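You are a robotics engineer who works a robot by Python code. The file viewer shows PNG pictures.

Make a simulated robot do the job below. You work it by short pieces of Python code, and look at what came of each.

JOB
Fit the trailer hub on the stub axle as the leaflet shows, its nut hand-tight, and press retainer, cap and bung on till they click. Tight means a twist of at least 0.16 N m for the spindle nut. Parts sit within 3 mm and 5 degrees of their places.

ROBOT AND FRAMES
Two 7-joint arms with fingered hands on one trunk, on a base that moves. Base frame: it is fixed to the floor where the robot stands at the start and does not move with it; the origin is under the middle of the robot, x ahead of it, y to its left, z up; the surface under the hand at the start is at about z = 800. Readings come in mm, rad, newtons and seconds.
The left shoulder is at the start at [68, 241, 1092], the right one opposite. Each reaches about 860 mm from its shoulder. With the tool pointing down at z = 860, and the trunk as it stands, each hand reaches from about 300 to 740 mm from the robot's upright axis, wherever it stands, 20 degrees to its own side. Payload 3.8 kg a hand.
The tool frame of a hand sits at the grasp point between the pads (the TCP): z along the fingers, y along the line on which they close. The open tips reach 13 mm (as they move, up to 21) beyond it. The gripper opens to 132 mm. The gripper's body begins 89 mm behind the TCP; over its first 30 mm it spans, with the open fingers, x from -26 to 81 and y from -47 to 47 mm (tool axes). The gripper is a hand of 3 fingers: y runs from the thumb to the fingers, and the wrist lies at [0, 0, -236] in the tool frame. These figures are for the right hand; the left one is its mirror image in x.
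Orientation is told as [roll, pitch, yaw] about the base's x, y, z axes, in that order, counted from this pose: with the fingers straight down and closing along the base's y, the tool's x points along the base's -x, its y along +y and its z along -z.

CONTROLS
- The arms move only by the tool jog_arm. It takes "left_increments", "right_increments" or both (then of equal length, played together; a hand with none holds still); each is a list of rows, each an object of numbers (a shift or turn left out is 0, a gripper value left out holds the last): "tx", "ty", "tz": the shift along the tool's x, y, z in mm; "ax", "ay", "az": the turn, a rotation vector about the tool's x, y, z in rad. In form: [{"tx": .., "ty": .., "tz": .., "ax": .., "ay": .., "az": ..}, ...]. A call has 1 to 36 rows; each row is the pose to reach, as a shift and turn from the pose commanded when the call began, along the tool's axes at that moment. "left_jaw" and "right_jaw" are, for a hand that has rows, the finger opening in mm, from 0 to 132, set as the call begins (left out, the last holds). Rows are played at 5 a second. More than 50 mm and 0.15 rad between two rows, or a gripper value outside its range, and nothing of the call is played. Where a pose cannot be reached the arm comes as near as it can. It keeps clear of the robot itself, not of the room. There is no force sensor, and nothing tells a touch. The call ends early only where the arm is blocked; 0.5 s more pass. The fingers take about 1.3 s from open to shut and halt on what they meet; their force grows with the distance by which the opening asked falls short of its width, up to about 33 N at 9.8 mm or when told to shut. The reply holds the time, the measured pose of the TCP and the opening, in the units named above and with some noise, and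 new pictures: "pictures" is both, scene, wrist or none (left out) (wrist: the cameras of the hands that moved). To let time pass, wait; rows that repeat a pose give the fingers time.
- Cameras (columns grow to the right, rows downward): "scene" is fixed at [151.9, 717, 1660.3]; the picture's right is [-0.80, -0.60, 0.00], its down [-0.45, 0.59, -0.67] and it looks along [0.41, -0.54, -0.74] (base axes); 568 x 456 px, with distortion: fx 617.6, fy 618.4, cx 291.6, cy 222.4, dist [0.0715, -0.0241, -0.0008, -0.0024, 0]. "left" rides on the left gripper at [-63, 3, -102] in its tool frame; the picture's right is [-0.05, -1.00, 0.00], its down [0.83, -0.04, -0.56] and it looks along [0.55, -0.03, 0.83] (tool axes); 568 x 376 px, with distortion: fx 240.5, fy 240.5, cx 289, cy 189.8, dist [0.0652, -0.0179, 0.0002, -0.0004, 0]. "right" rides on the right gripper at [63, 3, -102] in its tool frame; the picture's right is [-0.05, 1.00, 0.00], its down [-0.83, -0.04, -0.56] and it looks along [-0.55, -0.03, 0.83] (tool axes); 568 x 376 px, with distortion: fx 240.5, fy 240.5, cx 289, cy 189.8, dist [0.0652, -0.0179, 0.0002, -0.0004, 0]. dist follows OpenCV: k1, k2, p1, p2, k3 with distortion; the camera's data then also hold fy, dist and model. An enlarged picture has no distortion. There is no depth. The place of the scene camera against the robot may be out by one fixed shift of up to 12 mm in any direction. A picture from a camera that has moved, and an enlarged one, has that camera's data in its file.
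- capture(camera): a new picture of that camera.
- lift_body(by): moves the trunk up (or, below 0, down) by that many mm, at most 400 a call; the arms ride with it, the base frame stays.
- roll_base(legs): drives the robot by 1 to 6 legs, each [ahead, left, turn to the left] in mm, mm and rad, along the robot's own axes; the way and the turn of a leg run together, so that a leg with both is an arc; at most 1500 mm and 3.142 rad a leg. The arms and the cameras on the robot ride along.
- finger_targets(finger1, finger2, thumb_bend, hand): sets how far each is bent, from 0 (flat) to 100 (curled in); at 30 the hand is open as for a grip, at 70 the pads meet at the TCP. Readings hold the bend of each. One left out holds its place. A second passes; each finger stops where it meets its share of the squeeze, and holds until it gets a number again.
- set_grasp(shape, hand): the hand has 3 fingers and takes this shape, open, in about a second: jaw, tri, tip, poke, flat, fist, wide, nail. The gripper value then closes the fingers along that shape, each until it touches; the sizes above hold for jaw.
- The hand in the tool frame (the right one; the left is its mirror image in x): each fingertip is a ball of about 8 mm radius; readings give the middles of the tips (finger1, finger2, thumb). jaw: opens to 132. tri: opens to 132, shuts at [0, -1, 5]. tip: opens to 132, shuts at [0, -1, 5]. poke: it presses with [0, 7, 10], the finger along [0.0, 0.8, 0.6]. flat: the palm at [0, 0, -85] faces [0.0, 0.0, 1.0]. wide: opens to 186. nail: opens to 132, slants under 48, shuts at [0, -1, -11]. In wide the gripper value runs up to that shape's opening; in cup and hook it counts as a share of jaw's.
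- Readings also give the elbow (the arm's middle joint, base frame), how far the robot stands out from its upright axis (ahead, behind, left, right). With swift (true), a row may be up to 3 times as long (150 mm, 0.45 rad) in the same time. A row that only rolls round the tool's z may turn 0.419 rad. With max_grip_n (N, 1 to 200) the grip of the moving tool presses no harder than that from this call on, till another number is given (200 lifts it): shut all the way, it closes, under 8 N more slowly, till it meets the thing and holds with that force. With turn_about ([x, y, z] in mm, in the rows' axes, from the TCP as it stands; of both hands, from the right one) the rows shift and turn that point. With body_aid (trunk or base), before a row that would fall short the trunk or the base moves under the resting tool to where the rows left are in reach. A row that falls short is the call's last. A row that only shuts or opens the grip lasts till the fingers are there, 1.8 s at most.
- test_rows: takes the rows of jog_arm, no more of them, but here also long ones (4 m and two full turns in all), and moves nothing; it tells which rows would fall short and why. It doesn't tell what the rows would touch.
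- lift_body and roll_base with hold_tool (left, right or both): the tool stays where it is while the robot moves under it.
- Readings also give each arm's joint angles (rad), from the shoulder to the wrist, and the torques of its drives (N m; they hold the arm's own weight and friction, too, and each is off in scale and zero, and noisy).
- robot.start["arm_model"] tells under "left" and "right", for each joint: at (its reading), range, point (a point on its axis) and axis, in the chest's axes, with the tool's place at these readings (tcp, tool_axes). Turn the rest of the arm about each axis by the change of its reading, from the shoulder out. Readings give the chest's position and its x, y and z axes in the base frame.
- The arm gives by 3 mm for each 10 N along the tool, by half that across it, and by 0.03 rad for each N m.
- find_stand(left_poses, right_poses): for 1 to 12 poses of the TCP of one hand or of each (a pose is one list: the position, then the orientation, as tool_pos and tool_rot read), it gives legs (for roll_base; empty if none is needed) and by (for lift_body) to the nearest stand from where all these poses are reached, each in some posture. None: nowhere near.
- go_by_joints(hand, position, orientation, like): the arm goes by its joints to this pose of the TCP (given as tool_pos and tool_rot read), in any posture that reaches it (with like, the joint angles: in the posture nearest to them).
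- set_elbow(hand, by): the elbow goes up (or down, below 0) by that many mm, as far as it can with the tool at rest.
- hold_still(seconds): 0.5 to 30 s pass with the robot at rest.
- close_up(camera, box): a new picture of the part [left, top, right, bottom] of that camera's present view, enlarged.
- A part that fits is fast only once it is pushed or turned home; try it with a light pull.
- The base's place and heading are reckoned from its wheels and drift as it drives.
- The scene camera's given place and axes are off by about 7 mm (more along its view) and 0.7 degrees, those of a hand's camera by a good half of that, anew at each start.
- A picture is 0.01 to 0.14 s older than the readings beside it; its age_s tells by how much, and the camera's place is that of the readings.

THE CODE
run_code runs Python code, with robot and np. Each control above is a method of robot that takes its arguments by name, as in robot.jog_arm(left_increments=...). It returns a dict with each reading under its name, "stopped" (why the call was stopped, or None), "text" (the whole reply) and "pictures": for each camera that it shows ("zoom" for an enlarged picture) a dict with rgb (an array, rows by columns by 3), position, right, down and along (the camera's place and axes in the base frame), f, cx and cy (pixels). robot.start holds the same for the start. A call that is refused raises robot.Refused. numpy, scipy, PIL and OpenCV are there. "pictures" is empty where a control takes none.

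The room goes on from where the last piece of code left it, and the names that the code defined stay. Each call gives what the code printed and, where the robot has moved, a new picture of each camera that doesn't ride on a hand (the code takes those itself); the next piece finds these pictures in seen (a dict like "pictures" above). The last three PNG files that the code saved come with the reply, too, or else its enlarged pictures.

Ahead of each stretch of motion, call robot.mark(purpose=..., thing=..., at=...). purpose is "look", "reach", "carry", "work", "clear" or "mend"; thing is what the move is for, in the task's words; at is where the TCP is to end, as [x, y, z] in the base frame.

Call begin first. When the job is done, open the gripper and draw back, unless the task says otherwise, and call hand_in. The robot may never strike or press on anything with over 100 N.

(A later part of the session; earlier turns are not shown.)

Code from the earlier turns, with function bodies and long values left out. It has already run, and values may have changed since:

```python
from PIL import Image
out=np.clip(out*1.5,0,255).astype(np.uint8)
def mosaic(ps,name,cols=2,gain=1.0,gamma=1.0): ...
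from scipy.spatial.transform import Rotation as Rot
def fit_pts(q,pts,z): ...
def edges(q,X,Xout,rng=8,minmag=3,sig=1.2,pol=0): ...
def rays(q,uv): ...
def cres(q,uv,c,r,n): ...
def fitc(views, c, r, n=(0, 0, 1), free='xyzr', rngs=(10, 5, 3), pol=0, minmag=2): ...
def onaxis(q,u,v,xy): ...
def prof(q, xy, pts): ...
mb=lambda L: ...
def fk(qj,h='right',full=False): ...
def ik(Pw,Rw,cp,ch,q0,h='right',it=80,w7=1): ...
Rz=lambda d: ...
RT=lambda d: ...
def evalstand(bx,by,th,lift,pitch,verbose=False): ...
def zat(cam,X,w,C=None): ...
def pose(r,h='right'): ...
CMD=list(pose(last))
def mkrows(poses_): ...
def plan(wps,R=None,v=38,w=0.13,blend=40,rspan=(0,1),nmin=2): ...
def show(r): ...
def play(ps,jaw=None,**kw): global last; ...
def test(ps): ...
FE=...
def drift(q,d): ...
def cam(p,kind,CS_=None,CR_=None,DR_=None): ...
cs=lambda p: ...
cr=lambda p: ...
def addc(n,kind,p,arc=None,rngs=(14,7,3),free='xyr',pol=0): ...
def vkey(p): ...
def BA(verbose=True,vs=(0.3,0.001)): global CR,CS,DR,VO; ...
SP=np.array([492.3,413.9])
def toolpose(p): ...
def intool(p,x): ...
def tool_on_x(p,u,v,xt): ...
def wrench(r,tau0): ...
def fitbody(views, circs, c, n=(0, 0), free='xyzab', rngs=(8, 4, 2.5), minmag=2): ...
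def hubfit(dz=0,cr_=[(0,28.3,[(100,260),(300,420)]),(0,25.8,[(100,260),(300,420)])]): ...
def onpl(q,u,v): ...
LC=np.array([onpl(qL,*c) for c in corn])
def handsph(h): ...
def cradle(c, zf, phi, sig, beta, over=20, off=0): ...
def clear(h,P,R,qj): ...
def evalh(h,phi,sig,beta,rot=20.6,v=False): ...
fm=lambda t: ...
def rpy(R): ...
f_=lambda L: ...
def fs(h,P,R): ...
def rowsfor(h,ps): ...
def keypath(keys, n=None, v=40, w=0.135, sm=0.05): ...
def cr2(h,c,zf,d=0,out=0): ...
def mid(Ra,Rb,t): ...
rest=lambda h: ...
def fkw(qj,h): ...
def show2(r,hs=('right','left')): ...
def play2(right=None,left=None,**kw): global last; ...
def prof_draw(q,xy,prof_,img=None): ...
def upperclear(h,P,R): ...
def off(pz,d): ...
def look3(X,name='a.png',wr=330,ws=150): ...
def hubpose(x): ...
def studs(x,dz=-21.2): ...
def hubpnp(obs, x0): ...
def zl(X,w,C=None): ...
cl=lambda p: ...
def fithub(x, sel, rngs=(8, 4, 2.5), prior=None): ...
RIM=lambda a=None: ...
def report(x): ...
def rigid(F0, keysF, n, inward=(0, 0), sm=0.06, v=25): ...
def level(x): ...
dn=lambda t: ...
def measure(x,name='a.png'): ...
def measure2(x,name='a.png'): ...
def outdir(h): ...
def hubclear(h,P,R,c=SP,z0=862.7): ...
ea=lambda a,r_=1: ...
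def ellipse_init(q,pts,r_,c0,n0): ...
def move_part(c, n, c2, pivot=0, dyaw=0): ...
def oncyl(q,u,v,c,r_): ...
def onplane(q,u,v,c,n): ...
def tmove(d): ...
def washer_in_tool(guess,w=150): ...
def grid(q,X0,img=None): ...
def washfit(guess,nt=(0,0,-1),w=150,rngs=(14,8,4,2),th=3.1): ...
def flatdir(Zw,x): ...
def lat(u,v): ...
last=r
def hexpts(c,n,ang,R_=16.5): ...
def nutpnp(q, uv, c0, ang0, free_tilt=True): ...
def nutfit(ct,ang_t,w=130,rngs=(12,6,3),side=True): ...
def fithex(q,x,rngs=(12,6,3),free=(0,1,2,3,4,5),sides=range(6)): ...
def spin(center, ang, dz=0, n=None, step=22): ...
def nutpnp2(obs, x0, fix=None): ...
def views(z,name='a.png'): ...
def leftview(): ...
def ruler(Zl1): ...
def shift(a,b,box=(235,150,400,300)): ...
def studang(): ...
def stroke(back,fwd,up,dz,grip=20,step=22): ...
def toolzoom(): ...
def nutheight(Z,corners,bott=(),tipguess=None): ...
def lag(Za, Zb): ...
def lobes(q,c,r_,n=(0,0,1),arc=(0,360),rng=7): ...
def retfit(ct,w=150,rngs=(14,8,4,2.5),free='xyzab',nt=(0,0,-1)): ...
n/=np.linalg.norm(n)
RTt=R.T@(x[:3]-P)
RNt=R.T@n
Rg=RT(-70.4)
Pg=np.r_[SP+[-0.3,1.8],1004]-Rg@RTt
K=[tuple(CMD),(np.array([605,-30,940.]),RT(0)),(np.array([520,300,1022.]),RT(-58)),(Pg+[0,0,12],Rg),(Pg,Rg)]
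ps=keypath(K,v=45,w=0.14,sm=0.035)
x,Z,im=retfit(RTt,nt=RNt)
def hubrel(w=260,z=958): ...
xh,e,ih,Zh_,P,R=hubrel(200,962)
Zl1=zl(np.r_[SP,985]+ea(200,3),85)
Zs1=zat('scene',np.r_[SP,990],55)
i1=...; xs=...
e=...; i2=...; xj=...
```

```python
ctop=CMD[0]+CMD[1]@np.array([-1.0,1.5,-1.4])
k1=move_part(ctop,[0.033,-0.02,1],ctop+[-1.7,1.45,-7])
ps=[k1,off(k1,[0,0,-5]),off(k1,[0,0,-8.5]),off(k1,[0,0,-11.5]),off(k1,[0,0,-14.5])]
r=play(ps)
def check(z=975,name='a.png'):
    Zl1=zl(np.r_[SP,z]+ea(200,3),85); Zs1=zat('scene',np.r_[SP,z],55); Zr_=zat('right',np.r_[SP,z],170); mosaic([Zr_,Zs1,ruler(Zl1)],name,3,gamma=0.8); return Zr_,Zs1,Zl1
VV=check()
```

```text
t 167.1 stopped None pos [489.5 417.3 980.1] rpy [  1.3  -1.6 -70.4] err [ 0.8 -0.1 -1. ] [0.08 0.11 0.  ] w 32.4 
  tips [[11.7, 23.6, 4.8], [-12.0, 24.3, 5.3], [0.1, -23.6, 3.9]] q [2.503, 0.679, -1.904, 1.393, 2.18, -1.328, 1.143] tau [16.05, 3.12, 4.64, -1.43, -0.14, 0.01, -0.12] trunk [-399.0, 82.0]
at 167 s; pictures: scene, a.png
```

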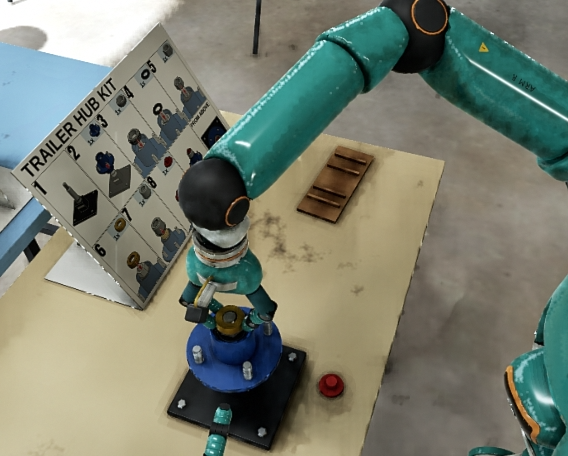

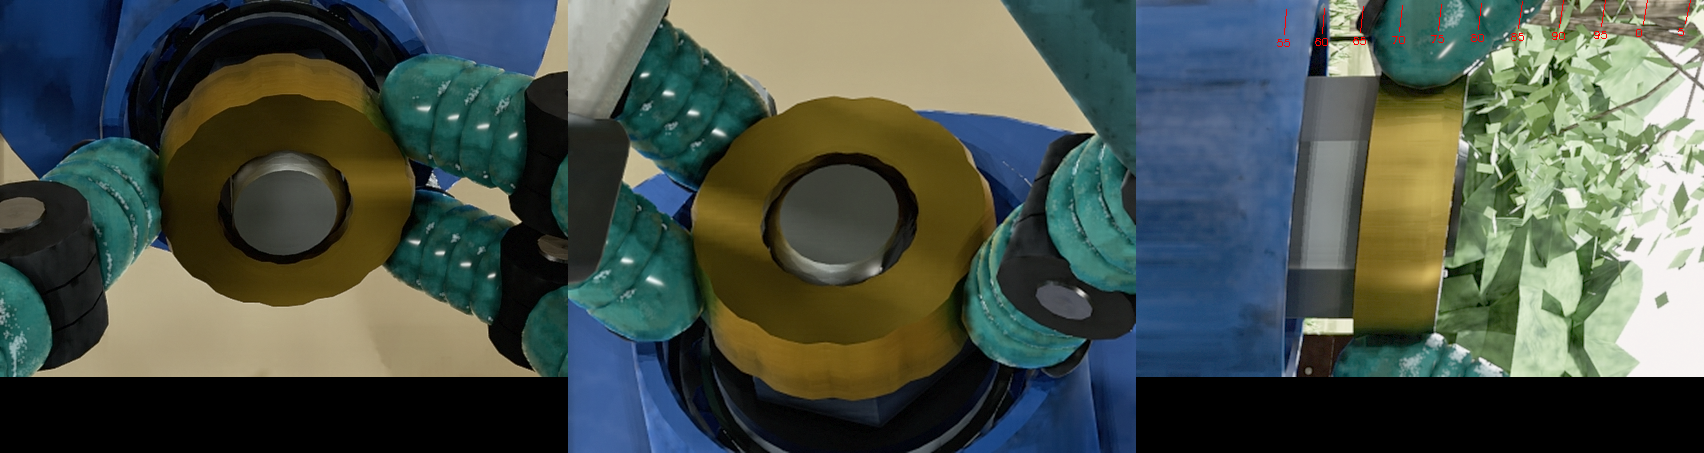

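```python
robot.mark(purpose='work',thing='retainer',at=[float(v) for v in CMD[0]-[0,0,4]])
r=play([off(CMD,[0,0,-2]),off(CMD,[0,0,-4])])
VV=check()
```

```text
t 167.7 stopped None pos [489.1 415.9 977.6] rpy [  1.3  -1.6 -70.4] err [ 0.4 -1.5  0.5] [0.08 0.11 0.  ] w 32.4 
  tips [[11.7, 23.6, 4.8], [-12.0, 24.3, 5.3], [0.1, -23.6, 3.9]] q [2.498, 0.677, -1.904, 1.396, 2.175, -1.321, 1.147] tau [15.16, 3.26, 4.63, -0.87, -0.21, 0.03, -0.03] trunk [-399.0, 82.0]
at 168 s; pictures: scene, a.png
```

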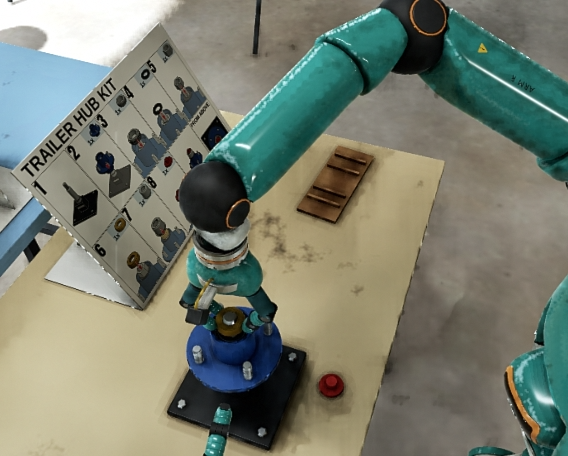

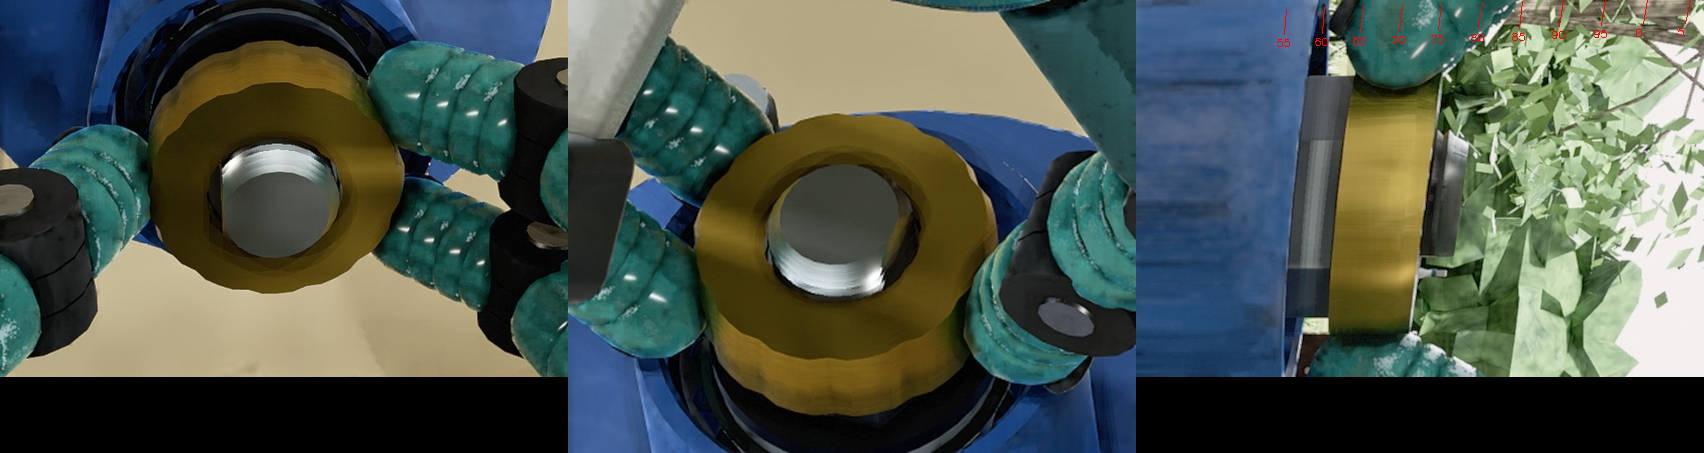

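```python
axis_pt=CMD[0]+CMD[1]@np.array([-1.0,1.5,-1.4]); print(axis_pt)
r=play([tuple(CMD)],jaw=42)
Rp=RT(-70.4)@Rot.from_rotvec([-np.radians(2.0),0,0]).as_matrix(); print('up in tool',Rp.T@[0,0,1])
Pp=np.r_[axis_pt[:2],996]; Pp[:2]-=(Rp@np.array([-1.0,2.3,13]))[:2]
r=play(keypath([tuple(CMD),(Pp,Rp)],4))
r=play([tuple(CMD)],jaw=12,max_grip_n=200)
VV=check(982)
```

```text
[490.388 416.98  978.605]
t 168.9 stopped None pos [489.8 415.7 975.6] rpy [  1.3  -1.6 -70.4] err [ 1.1 -1.7 -1.5] [0.08 0.11 0.  ] w 41.9 
  tips [[12.4, 27.8, 5.1], [-11.6, 29.2, 6.5], [0.4, -30.1, 4.2]] q [2.496, 0.677, -1.906, 1.398, 2.173, -1.318, 1.148] tau [15.68, 3.42, 4.82, -1.55, -0.09, -0.18, -0.09] trunk [-399.0, 82.0]
up in tool [ 0.     0.035 -0.999]
t 170.0 stopped None pos [486.6 416.8 994.3] rpy [  1.8   0.  -70.4] err [-0.9 -0.2 -1.7] [-0.08  0.21  0.04] w 42.0 
  tips [[11.6, 28.9, 5.0], [-11.6, 29.2, 6.5], [0.4, -30.1, 4.2]] q [2.517, 0.707, -1.881, 1.408, 2.182, -1.332, 1.147] tau [15.41, 3.36, 4.99, -1.56, -0.04, -0.01, -0.16] trunk [-399.0, 82.0]
t 171.4 stopped None pos [486.6 416.8 994.1] rpy [  1.6  -0.1 -70.2] err [-0.9 -0.2 -1.9] [-0.19  0.35  0.16] w 11.3 
  tips [[12.0, 14.2, 4.8], [-12.0, 13.3, 5.8], [-0.2, -14.8, 3.9]] q [2.517, 0.705, -1.881, 1.408, 2.182, -1.332, 1.147] tau [15.64, 3.13, 5.13, -1.61, -0.06, -0.03, -0.1] trunk [-399.0, 82.0]
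at 171 s; pictures: scene, a.png
```

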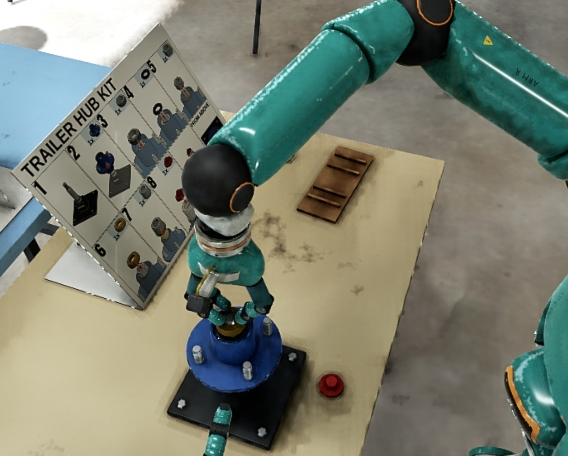

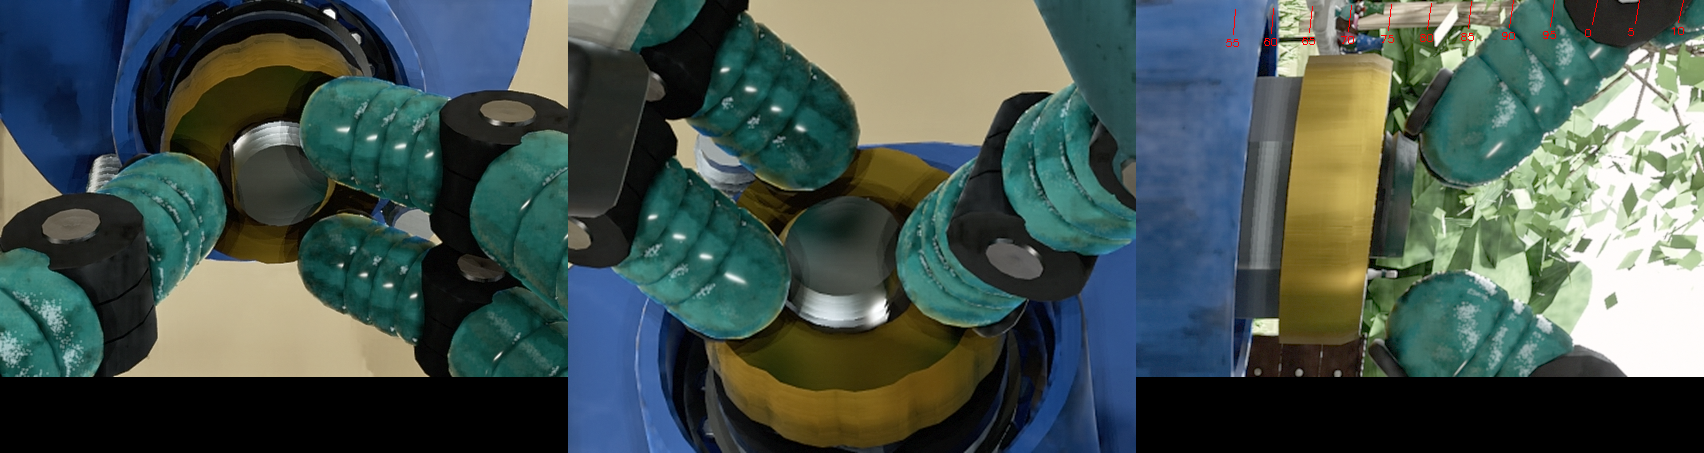

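```python
Rp=RT(-70.4)@Rot.from_rotvec([np.radians(1.0),0,0]).as_matrix()
tipmid=CMD[0]+CMD[1]@[0,0,13]; Pp=tipmid+CMD[1]@[0,2.0,0]-Rp@[0,0,13]
r=play([(Pp,Rp),(Pp,Rp)],jaw=8)
Zl_a=zl(np.r_[SP,975]+ea(200,3),85)
r=play([off(CMD,[0,0,-d]) for d in (2,4,6,8,9.5)])
VV=check(975); mosaic([Zl_a,VV[2],VV[0]],'a.png',3,gamma=0.8)
```

```text
t 172.3 stopped None pos [490.1 417.5 996.6] rpy [ -1.    0.1 -70.4] err [ 0.1 -0.4  0.5] [0.1  0.07 0.04] w 6.8 
  tips [[12.8, 10.8, 5.4], [-12.2, 11.1, 5.1], [0.8, -12.4, 4.1]] q [2.492, 0.691, -1.864, 1.342, 2.215, -1.377, 1.101] tau [15.68, 3.97, 4.82, -1.28, -0.08, 0.1, -0.03] trunk [-399.0, 82.0]
t 173.5 stopped None pos [491.4 417.3 991.6] rpy [ -0.7   0.2 -70.4] err [ 1.4 -0.6  5. ] [ 0.3  -0.16  0.04] w 9.1 
  tips [[11.5, 11.9, 5.4], [-12.0, 12.2, 5.0], [0.9, -12.6, 4.4]] q [2.484, 0.691, -1.866, 1.347, 2.204, -1.367, 1.108] tau [12.38, 1.56, 3.75, 0.2, 0.69, 0.25, -0.03] trunk [-399.0, 82.0]
at 174 s; pictures: scene, a.png
```

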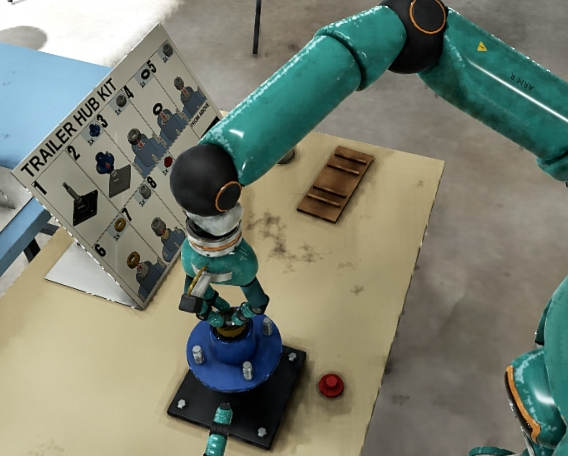

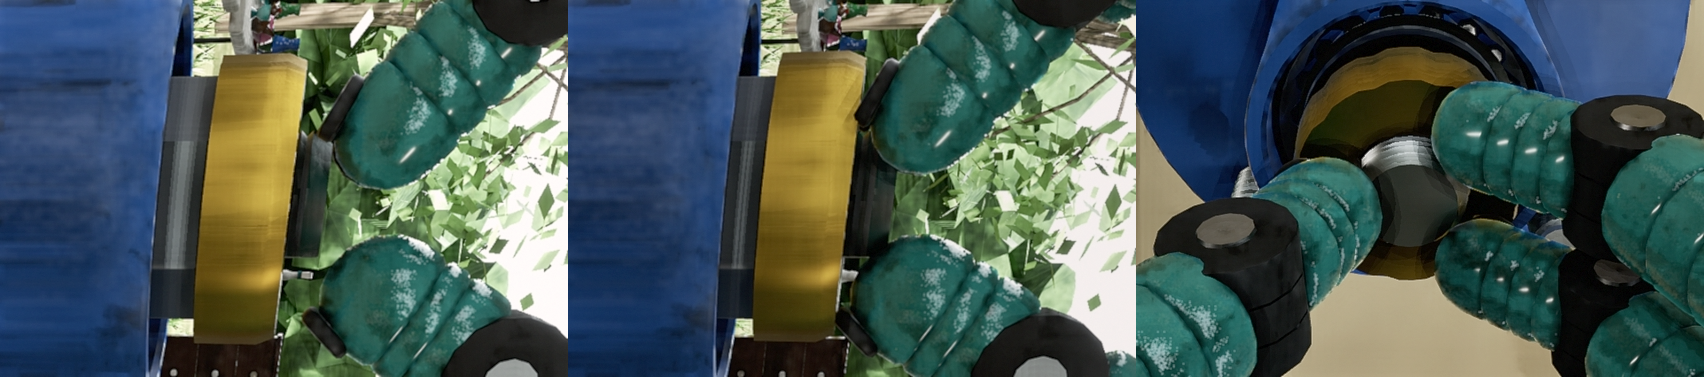

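```python
r=play([off(CMD,[0,0,-d]) for d in (2,4,6.5)])
Zl_b=zl(np.r_[SP,975]+ea(200,3),85); Zr_=zat('right',np.r_[SP,977],170); mosaic([VV[2],Zl_b,Zr_],'a.png',3,gamma=0.8)
print(shift(VV[2],Zl_b,(170,150,230,345)),shift(VV[2],Zl_b,(100,150,165,345)))
```

```text
t 174.6 stopped None pos [491.  417.1 991.7] rpy [ -0.6   0.3 -70.5] err [ 1.  -0.8 11.6] [ 0.45 -0.23 -0.07] w 7.4 
  tips [[11.5, 11.9, 5.4], [-12.0, 12.2, 5.0], [0.9, -12.6, 4.4]] q [2.492, 0.688, -1.883, 1.347, 2.218, -1.354, 1.101] tau [5.22, -1.98, 1.85, 1.28, 0.61, 0.84, -0.25] trunk [-399.0, 82.0]
(10, -2, 0.91) (10, -3, 0.92)
at 175 s; pictures: scene, a.png
```

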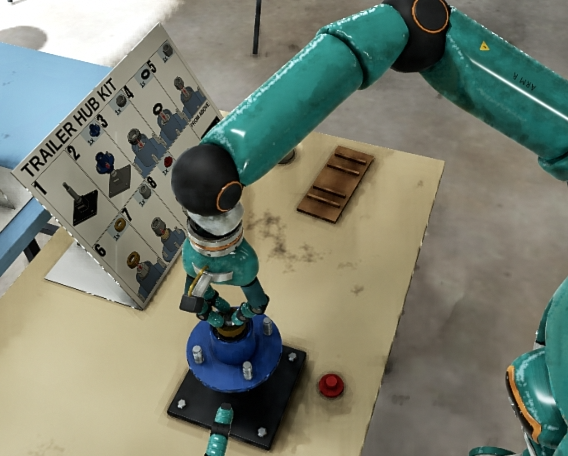

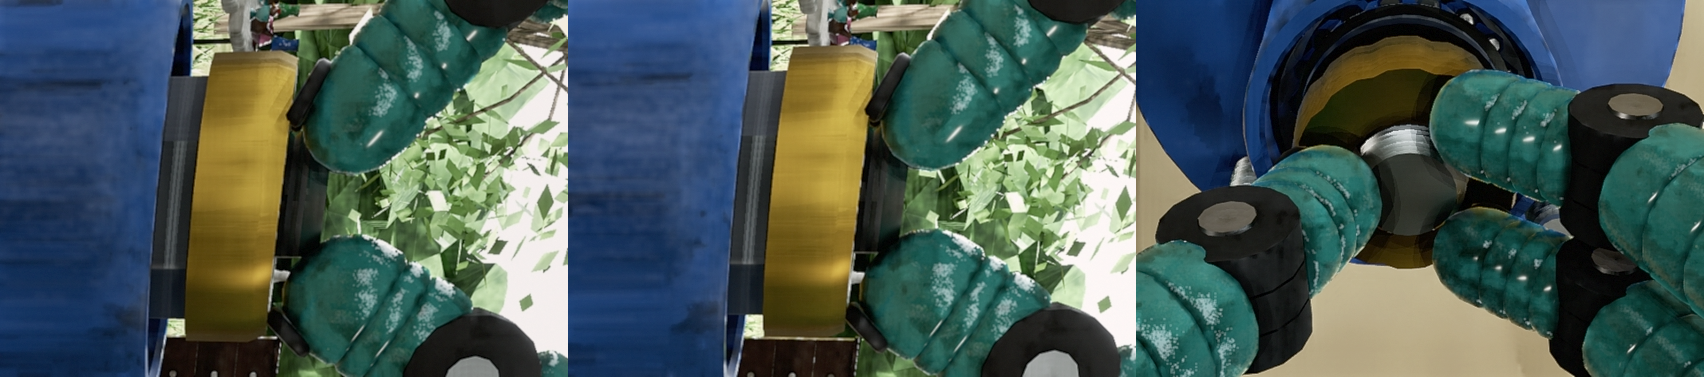

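```python
asp=(np.linalg.norm(LC[0]-LC[3])/1000)/(np.linalg.norm(LC[0]-LC[1])/1500); print(asp)
c7=Image.fromarray(out[790:900,400:540]).resize((840,int(660*asp)),Image.BICUBIC); c8=Image.fromarray(out[620:730,970:1110]).resize((840,int(660*asp)),Image.BICUBIC)
mosaic([np.array(c7),np.array(c8)],'a.png',2)
```

```text
1.079778776080839
at 175 s; pictures: a.png
```

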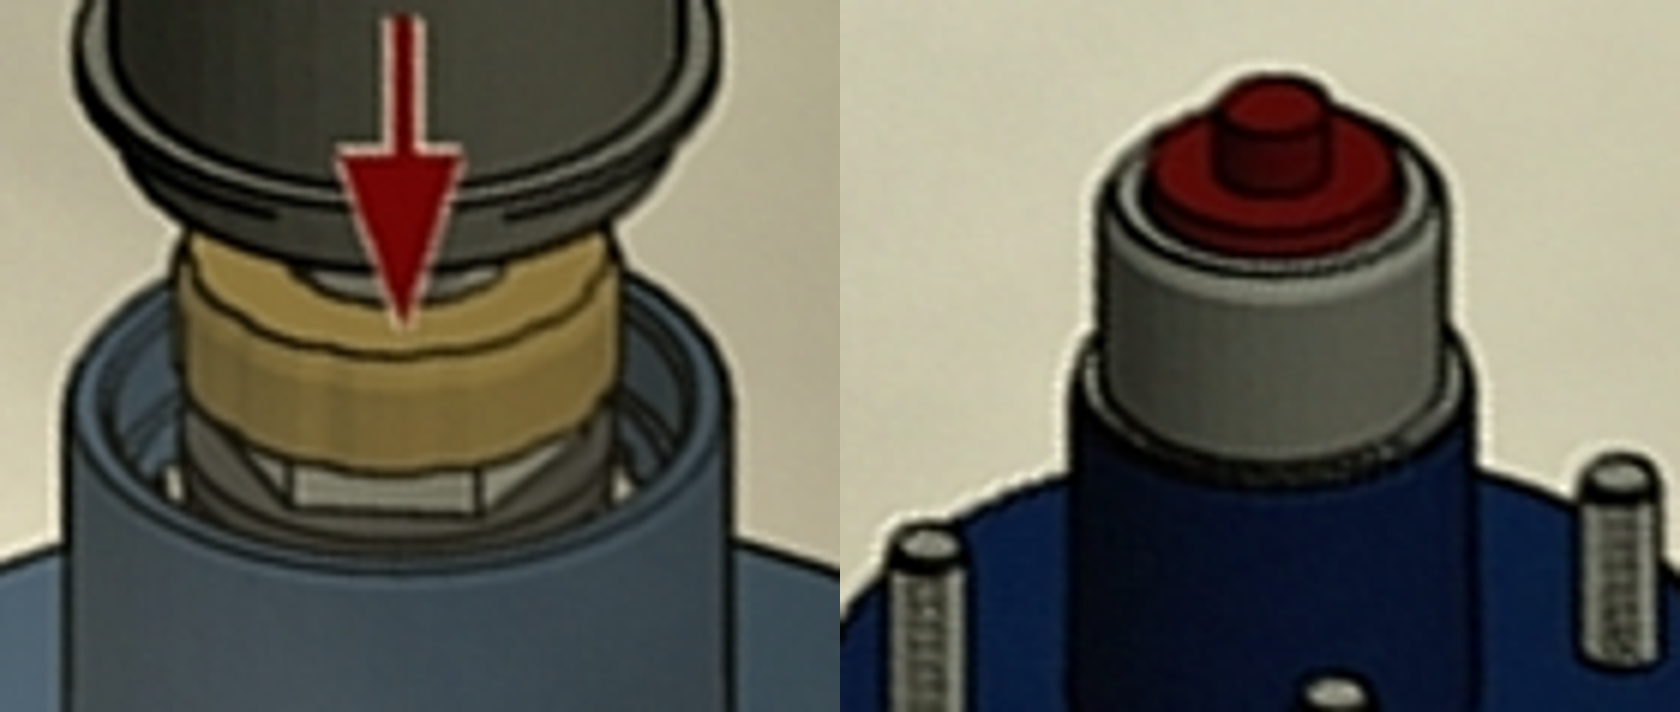

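```python
Rq=RT(-70.4); gp=np.r_[axis_pt[:2]+[0.3,0.3],977.4]; gp[:2]-=(Rq@np.array([-1.0,1.3,0]))[:2]
r=play([off(CMD,[0,0,6]),off(CMD,[0,0,14])])
r=play([tuple(CMD)],jaw=44)
r=play(keypath([tuple(CMD),(gp,Rq)],4))
r=play([tuple(CMD)],jaw=0,max_grip_n=12); t0_=np.array(r['right_joint torques'])
Zl_a=zl(np.r_[SP,972]+ea(200,3),85)
r=play([off(CMD,[0,0,1.2]),off(CMD,[0,0,2.4])]); print(np.array(r['right_joint torques'])-t0_)
Zl_b=zl(np.r_[SP,972]+ea(200,3),85); Zr_=zat('right',np.r_[SP,977],170); mosaic([Zl_a,Zl_b,Zr_],'a.png',3,gamma=0.8)
print('retainer',shift(Zl_a,Zl_b,(200,130,260,300)),'hub',shift(Zl_a,Zl_b,(120,130,190,300)))
```

```text
t 175.5 stopped None pos [490.6 416.8 994.9] rpy [ -1.    0.1 -70.3] err [ 0.6 -1.1  0.8] [ 0.06 -0.01  0.1 ] w 8.6 
  tips [[11.9, 12.0, 4.9], [-13.4, 12.6, 6.2], [-0.3, -13.5, 4.4]] q [2.494, 0.689, -1.876, 1.342, 2.222, -1.368, 1.096] tau [15.94, 3.72, 4.83, -1.42, 0.0, -0.07, -0.09] trunk [-399.0, 82.0]
t 176.4 stopped None pos [490.7 416.8 995.1] rpy [ -1.    0.1 -70.4] err [ 0.7 -1.1  1. ] [0.04 0.05 0.04] w 42.2 
  tips [[11.9, 30.3, 5.4], [-11.5, 30.5, 4.6], [-0.3, -30.8, 4.2]] q [2.494, 0.689, -1.876, 1.342, 2.222, -1.368, 1.096] tau [15.5, 3.15, 4.43, -1.42, 0.0, 0.03, -0.09] trunk [-399.0, 82.0]
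t 177.7 stopped None pos [489.2 416.4 976.7] rpy [ -0.3  -0.2 -70.4] err [ 0.1 -1.4 -0.7] [-0.33  0.25 -0.02] w 42.1 
  tips [[11.9, 30.3, 5.4], [-11.5, 30.5, 4.6], [-0.3, -30.8, 4.2]] q [2.477, 0.688, -1.885, 1.379, 2.192, -1.33, 1.126] tau [15.52, 4.16, 4.8, -1.13, -0.12, 0.09, -0.2] trunk [-399.0, 82.0]
t 178.8 stopped None pos [489.4 416.5 976.2] rpy [ -0.3  -0.2 -70.4] err [ 0.3 -1.3 -1.2] [-0.33  0.25 -0.02] w 32.0 
  tips [[11.7, 24.4, 4.8], [-12.2, 24.1, 5.2], [-0.3, -23.5, 4.1]] q [2.477, 0.688, -1.885, 1.379, 2.192, -1.328, 1.126] tau [15.96, 3.54, 5.14, -1.3, -0.01, -0.12, -0.08] trunk [-399.0, 82.0]
t 179.7 stopped None pos [489.5 416.6 977. ] rpy [ -0.5  -0.2 -70.4] err [ 0.4 -1.2 -2.8] [-0.32  0.37  0.04] w 30.6 
  tips [[11.8, 23.4, 5.0], [-11.4, 25.5, 6.2], [-0.3, -23.5, 4.1]] q [2.477, 0.688, -1.883, 1.377, 2.192, -1.332, 1.124] tau [18.26, 4.84, 5.6, -2.61, -0.06, -0.1, -0.13] trunk [-399.0, 82.0]
[ 2.3   1.3   0.46 -1.31 -0.05  0.02 -0.05]
retainer (0, 1, 1.0) hub (0, 0, 0.98)
at 180 s; pictures: scene, a.png
```

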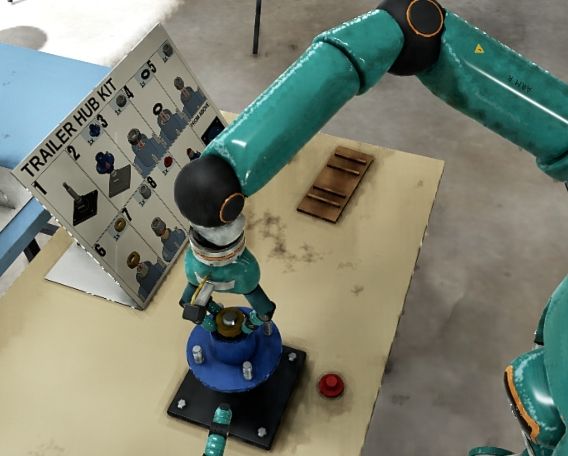

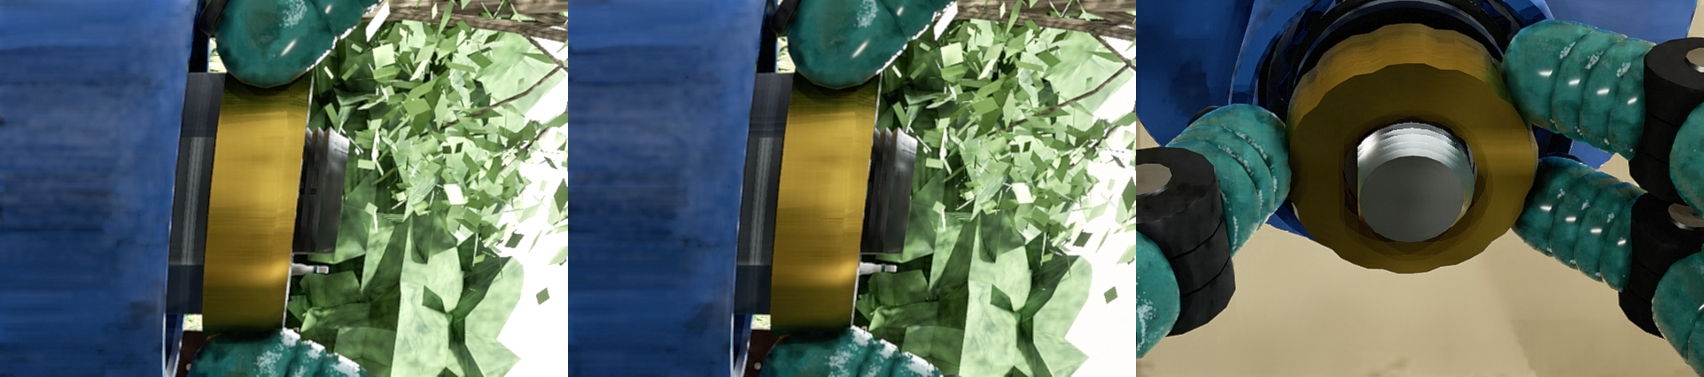

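```python
import inspect
print(CMD)
for k in FE: print(k,{a:(np.round(b,1) if not isinstance(b,(str,dict,list)) else b) for a,b in FE[k].items()} if isinstance(FE[k],dict) else FE[k])
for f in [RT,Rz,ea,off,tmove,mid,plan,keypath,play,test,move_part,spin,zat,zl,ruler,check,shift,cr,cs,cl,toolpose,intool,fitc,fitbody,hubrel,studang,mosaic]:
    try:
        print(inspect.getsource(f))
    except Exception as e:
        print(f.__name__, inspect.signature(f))
from PIL import Image
s=robot.capture(camera='scene')['pictures']['scene']
Image.fromarray(s['rgb']).resize((1136,912)).save('s.png')
Image.fromarray(out).save('leaf.png')
```

```text
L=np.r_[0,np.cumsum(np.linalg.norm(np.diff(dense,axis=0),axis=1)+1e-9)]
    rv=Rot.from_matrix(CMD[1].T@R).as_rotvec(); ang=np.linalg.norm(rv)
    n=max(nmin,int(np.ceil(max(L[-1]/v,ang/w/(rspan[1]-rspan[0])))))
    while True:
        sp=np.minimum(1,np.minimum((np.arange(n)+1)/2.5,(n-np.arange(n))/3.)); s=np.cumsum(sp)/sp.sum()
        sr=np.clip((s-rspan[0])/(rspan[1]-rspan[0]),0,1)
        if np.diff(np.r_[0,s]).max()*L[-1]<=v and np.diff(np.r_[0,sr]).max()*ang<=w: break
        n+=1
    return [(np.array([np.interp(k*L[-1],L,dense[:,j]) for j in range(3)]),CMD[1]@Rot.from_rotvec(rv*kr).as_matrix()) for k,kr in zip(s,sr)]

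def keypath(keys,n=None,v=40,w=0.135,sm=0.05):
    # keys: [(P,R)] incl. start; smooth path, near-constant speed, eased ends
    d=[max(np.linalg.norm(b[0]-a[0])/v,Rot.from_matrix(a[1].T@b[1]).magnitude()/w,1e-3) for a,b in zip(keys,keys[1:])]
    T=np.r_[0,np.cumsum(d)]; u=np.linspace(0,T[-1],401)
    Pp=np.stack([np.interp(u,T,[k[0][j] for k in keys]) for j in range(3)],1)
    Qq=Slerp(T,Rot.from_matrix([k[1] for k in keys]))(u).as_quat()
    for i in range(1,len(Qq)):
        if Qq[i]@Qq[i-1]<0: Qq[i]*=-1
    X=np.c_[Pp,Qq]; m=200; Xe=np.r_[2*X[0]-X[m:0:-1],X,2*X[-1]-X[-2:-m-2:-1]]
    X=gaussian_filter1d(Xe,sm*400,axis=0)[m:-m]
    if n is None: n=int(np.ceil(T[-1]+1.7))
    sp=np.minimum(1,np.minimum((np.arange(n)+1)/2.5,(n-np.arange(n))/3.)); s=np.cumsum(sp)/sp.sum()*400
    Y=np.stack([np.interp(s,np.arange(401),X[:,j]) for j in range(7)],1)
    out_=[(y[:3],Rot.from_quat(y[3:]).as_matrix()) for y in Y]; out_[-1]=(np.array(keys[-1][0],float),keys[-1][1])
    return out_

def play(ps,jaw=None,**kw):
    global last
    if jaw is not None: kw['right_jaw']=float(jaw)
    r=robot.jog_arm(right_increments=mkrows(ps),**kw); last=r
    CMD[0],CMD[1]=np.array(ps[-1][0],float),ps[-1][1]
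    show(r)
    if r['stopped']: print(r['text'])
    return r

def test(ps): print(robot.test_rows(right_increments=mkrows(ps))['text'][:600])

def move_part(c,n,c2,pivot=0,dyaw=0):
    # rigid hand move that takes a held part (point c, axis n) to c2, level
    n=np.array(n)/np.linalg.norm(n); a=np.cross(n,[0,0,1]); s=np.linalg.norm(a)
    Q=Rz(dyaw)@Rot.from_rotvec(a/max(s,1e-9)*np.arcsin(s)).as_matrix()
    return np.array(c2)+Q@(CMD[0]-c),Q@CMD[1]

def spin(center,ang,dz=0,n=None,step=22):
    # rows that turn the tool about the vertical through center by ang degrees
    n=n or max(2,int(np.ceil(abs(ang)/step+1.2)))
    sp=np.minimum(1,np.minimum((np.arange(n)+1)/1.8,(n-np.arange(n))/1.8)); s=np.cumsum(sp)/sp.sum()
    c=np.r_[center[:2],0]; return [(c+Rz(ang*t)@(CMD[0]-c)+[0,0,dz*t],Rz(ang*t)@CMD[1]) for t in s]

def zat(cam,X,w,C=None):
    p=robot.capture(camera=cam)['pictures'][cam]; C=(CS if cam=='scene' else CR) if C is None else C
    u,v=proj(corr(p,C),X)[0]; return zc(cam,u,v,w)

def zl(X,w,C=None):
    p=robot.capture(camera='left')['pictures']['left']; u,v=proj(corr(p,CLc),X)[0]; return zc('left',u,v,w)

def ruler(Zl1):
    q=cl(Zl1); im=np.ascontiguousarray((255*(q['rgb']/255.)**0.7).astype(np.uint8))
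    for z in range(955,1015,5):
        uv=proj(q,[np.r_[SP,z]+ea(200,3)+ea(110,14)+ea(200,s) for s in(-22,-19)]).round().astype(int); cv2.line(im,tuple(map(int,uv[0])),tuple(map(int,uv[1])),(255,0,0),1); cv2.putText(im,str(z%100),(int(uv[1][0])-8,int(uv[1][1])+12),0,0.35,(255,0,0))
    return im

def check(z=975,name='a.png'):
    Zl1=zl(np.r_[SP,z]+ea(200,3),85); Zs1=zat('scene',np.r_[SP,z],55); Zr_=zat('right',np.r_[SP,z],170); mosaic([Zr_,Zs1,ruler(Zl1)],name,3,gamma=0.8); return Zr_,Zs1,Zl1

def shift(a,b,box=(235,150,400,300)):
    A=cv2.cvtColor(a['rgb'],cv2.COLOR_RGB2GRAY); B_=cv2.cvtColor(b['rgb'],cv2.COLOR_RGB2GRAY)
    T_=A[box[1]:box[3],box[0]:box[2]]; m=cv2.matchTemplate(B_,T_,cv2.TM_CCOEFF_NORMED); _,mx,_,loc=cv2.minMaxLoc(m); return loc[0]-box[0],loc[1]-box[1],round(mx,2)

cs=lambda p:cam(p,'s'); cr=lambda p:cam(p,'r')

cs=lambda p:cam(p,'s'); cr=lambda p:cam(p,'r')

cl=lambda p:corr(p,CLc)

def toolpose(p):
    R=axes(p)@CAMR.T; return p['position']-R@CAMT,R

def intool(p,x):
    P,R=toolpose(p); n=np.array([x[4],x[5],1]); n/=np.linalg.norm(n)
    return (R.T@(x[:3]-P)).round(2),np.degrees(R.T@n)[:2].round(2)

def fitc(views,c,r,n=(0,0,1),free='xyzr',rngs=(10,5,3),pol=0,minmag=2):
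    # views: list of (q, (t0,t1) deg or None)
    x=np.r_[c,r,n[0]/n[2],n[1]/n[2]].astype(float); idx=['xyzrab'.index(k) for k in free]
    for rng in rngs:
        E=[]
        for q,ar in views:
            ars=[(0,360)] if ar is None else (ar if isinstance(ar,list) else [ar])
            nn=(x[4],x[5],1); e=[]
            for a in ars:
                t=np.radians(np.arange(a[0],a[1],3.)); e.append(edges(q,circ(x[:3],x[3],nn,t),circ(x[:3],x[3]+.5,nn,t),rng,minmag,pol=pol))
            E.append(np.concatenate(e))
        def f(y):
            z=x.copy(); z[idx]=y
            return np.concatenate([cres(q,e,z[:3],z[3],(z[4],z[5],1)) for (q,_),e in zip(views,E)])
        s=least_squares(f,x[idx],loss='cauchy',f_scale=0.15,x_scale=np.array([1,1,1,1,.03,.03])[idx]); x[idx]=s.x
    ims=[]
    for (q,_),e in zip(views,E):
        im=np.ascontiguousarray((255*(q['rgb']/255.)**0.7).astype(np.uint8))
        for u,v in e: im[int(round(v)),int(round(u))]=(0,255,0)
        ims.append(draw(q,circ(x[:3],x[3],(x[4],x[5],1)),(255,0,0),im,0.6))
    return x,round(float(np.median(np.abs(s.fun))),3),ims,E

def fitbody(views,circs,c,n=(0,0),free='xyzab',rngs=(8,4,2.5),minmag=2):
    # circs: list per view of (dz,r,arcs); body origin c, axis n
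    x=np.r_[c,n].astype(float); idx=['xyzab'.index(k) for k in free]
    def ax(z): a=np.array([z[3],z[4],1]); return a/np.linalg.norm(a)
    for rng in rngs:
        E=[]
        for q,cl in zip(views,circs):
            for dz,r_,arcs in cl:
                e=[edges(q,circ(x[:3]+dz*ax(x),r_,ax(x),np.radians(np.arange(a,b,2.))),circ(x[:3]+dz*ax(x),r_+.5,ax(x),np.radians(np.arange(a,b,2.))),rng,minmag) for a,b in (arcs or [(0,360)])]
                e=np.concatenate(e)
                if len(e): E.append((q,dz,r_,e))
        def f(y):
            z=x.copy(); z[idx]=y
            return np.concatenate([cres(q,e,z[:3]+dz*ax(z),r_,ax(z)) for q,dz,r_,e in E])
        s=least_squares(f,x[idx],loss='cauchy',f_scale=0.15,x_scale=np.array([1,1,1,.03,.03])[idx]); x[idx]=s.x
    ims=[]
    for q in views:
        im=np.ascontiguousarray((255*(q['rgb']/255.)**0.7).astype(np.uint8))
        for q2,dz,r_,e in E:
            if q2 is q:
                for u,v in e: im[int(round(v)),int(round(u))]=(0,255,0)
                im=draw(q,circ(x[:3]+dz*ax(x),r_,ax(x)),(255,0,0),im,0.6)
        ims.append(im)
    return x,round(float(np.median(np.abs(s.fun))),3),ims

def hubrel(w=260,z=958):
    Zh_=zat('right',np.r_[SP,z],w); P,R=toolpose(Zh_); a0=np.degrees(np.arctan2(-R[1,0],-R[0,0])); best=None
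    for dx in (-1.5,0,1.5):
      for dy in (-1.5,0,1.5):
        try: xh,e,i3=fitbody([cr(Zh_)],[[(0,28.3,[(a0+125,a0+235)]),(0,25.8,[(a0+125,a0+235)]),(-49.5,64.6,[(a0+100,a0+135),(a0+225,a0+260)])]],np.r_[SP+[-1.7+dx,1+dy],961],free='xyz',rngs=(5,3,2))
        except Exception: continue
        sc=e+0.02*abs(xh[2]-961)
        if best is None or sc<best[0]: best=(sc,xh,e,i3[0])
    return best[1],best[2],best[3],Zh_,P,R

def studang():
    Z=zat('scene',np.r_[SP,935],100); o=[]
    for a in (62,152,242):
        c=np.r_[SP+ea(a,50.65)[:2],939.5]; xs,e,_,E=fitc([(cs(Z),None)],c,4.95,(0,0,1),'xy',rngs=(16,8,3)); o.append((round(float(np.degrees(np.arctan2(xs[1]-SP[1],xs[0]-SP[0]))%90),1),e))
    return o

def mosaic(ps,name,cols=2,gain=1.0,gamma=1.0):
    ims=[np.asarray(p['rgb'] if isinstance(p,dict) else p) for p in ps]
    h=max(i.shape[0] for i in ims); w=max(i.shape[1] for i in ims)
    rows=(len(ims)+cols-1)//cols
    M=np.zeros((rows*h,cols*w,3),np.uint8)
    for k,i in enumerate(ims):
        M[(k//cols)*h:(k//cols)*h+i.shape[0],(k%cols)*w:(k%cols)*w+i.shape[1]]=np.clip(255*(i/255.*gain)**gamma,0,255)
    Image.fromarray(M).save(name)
at 180 s; pictures: s.png, leaf.png
```

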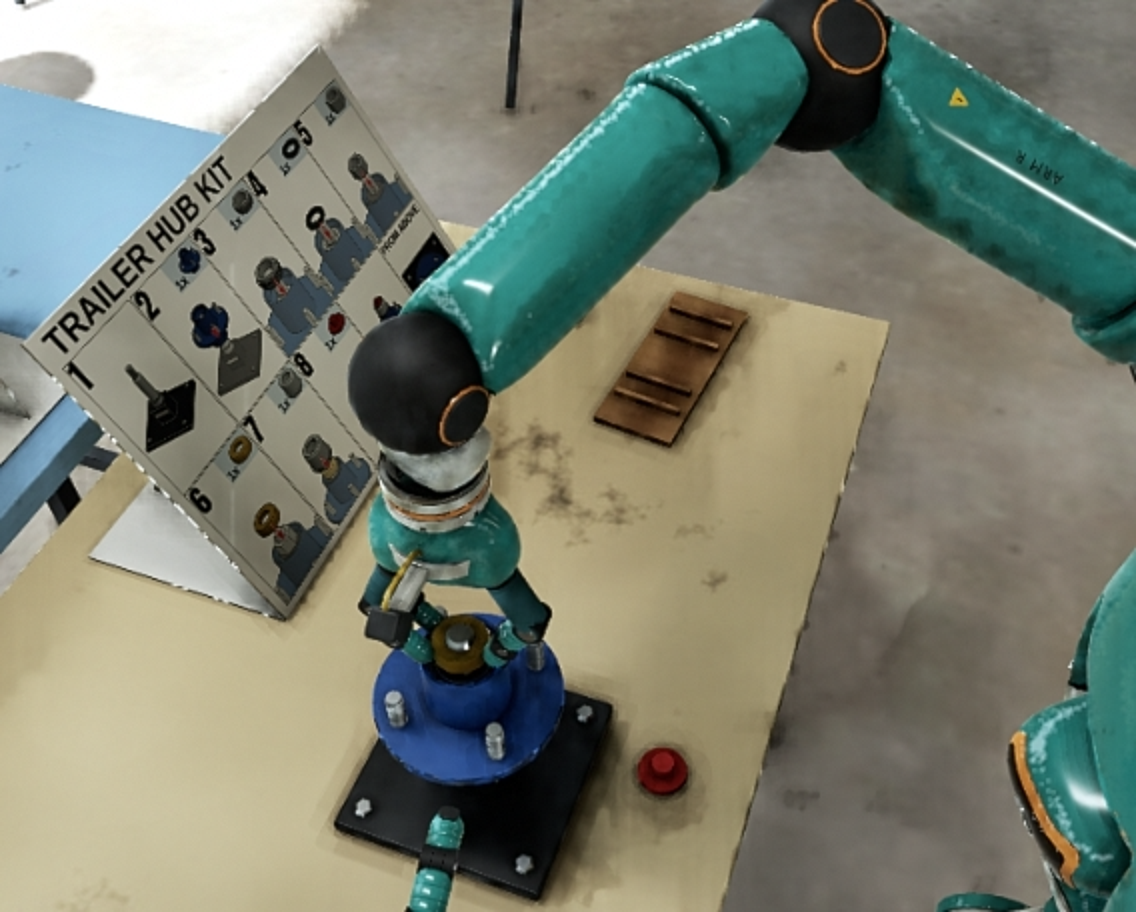

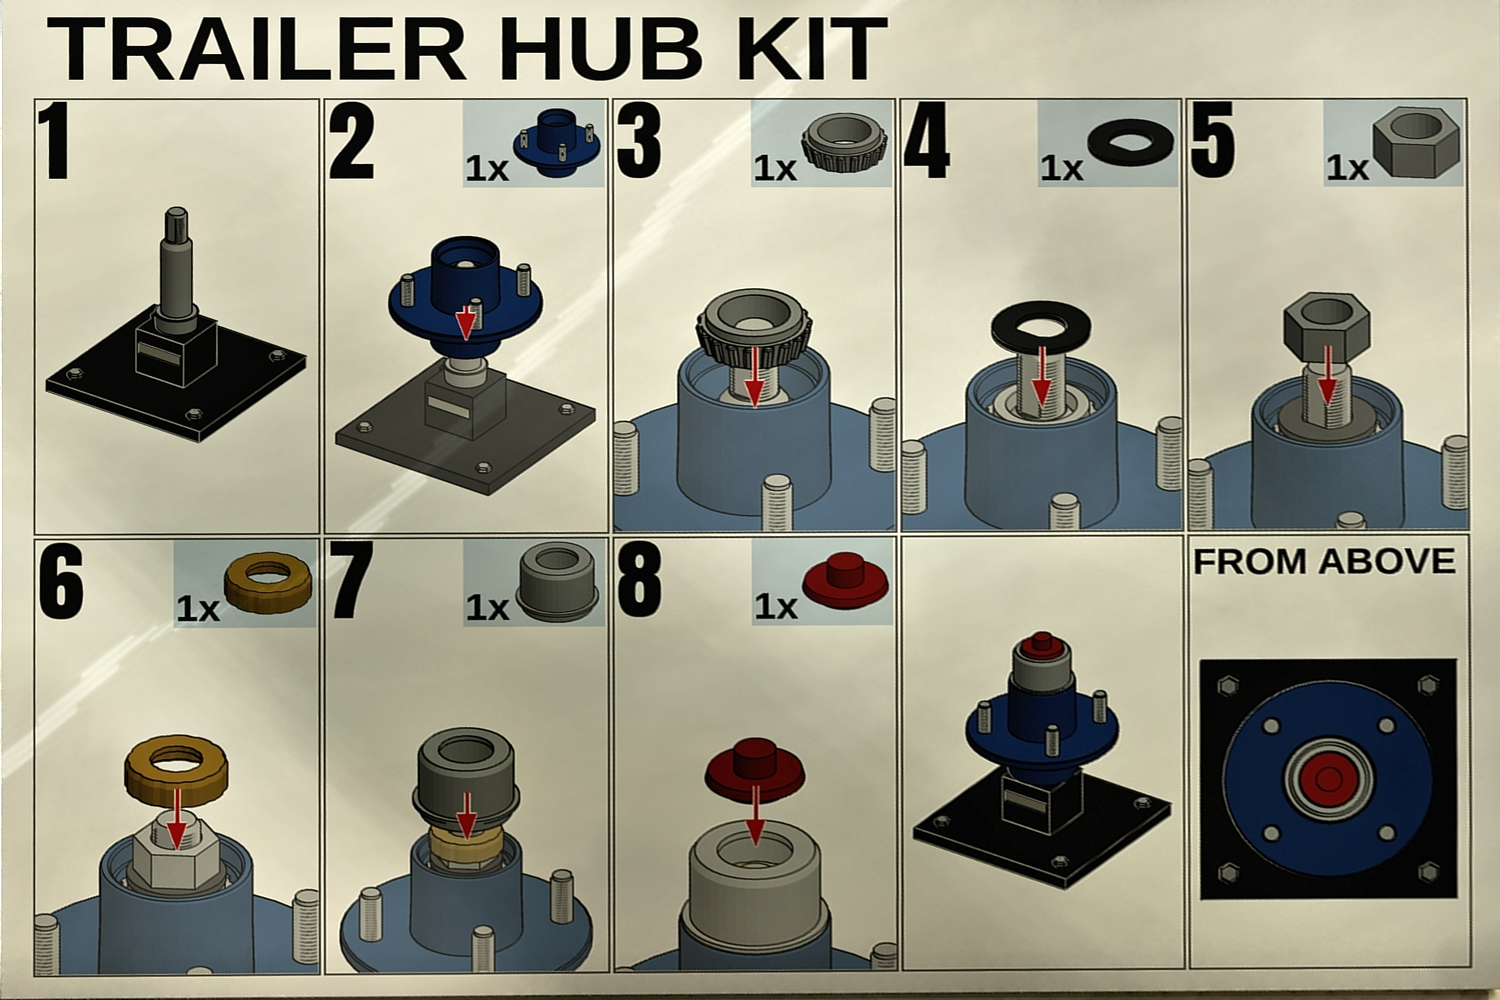

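```python
print(CMD[0],CMD[1].round(3))
for k in ['cap','bung']: print(k,{a:(np.round(b,2) if not isinstance(b,(str,dict,list)) else b) for a,b in FE[k].items()})
print(last['text'][:1500])
Zb=zat('scene',np.r_[378,335,810],50)
Image.fromarray(Zb['rgb']).save('a.png')
```

```text
[489.128 417.786 979.8  ] [[-0.335  0.942  0.   ]
 [ 0.942  0.335  0.   ]
 [ 0.     0.    -1.   ]]
cap {'c': array([751.09, -29.14, 839.93]), 'r': np.float64(14.33), 'n': array([0., 0.])}
bung {'c': array([378.14, 336.61, 819.  ]), 'r': np.float64(7.97), 'n': [0, 0]}
clock: 179.7
left_tool_pos: [389.6, 556.5, 949.8]
left_tool_rot: [-1.269, -0.101, 0.487]
left_width: 132.3
left_shape: jaw
left_bend: [30.0, 30.0, 30.0]
left_fingertips: [[-11.8, 73.2, 4.4], [11.8, 74.5, 5.4], [-0.1, -75.0, 4.4]]
left_joint angles: [1.133, 1.391, -0.799, 1.728, -0.415, 0.904, -1.581]
left_joint torques: [11.29, 13.86, 7.66, 0.09, 0.79, -0.04, -0.08]
left_elbow: [-17.2, 770.1, 1055.9]
right_tool_pos: [489.5, 416.6, 977.0]
right_tool_rot: [-0.008, -0.003, -1.228]
right_width: 30.6
right_shape: jaw
right_bend: [61.0, 60.0, 61.0]
right_fingertips: [[11.8, 23.4, 5.0], [-11.4, 25.5, 6.2], [-0.3, -23.5, 4.1]]
right_joint angles: [2.477, 0.688, -1.883, 1.377, 2.192, -1.332, 1.124]
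right_joint torques: [18.26, 4.84, 5.6, -2.61, -0.06, -0.1, -0.13]
right_elbow: [438.5, 130.3, 1267.0]
right joints allow a turn about the tool's z of: [2.269, -4.189]
trunk travel left (down, up): [-399.0, 82.0]
robot x, y, heading: [0.4, 200.0, 0.451]
stands out: [600.0, 280.0, 586.0, 328.0]
chest position: [29.6, 214.2, 1099.3]
chest axes: [[0.8214, 0.3979, -0.4087], [-0.436, 0.9, 0.0], [0.3678, 0.1782, 0.9127]]
at 180 s; pictures: a.png
```

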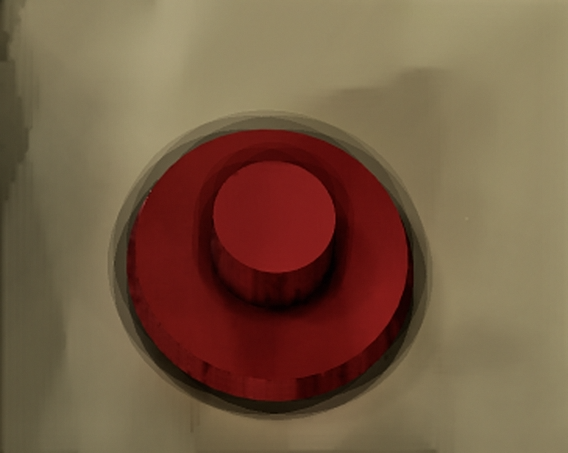

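```python
cc=FE['cap']['c']
for yaw in (0,15,-15):
    Rg=RT(yaw)
    Pg=np.r_[cc[:2],825]-Rg@np.array([-1.0,1.5,0])
    ps=keypath([tuple(CMD),off(CMD,[0,0,50]),(np.array([560,280,1035.]),mid(CMD[1],Rg,0.3)),(Pg+[-25,30,110],Rg),(Pg+[0,0,50],Rg)],v=45,w=0.14,sm=0.035)
    print(yaw,len(ps)); test(ps+[(Pg,Rg)])
```

```text
0 16
every row is in reach
right fingertips at the last pose, as now bent (base frame): [[738.0, -8.0, 820.0], [762.0, -6.0, 819.0], [750.0, -55.0, 822.0]]
15 16
every row is in reach
right fingertips at the last pose, as now bent (base frame): [[733.0, -13.0, 820.0], [756.0, -4.0, 819.0], [757.0, -55.0, 822.0]]
-15 16
every row is in reach
right fingertips at the last pose, as now bent (base frame): [[744.0, -6.0, 820.0], [768.0, -10.0, 819.0], [744.0, -54.0, 822.0]]
at 180 s; pictures: scene
```

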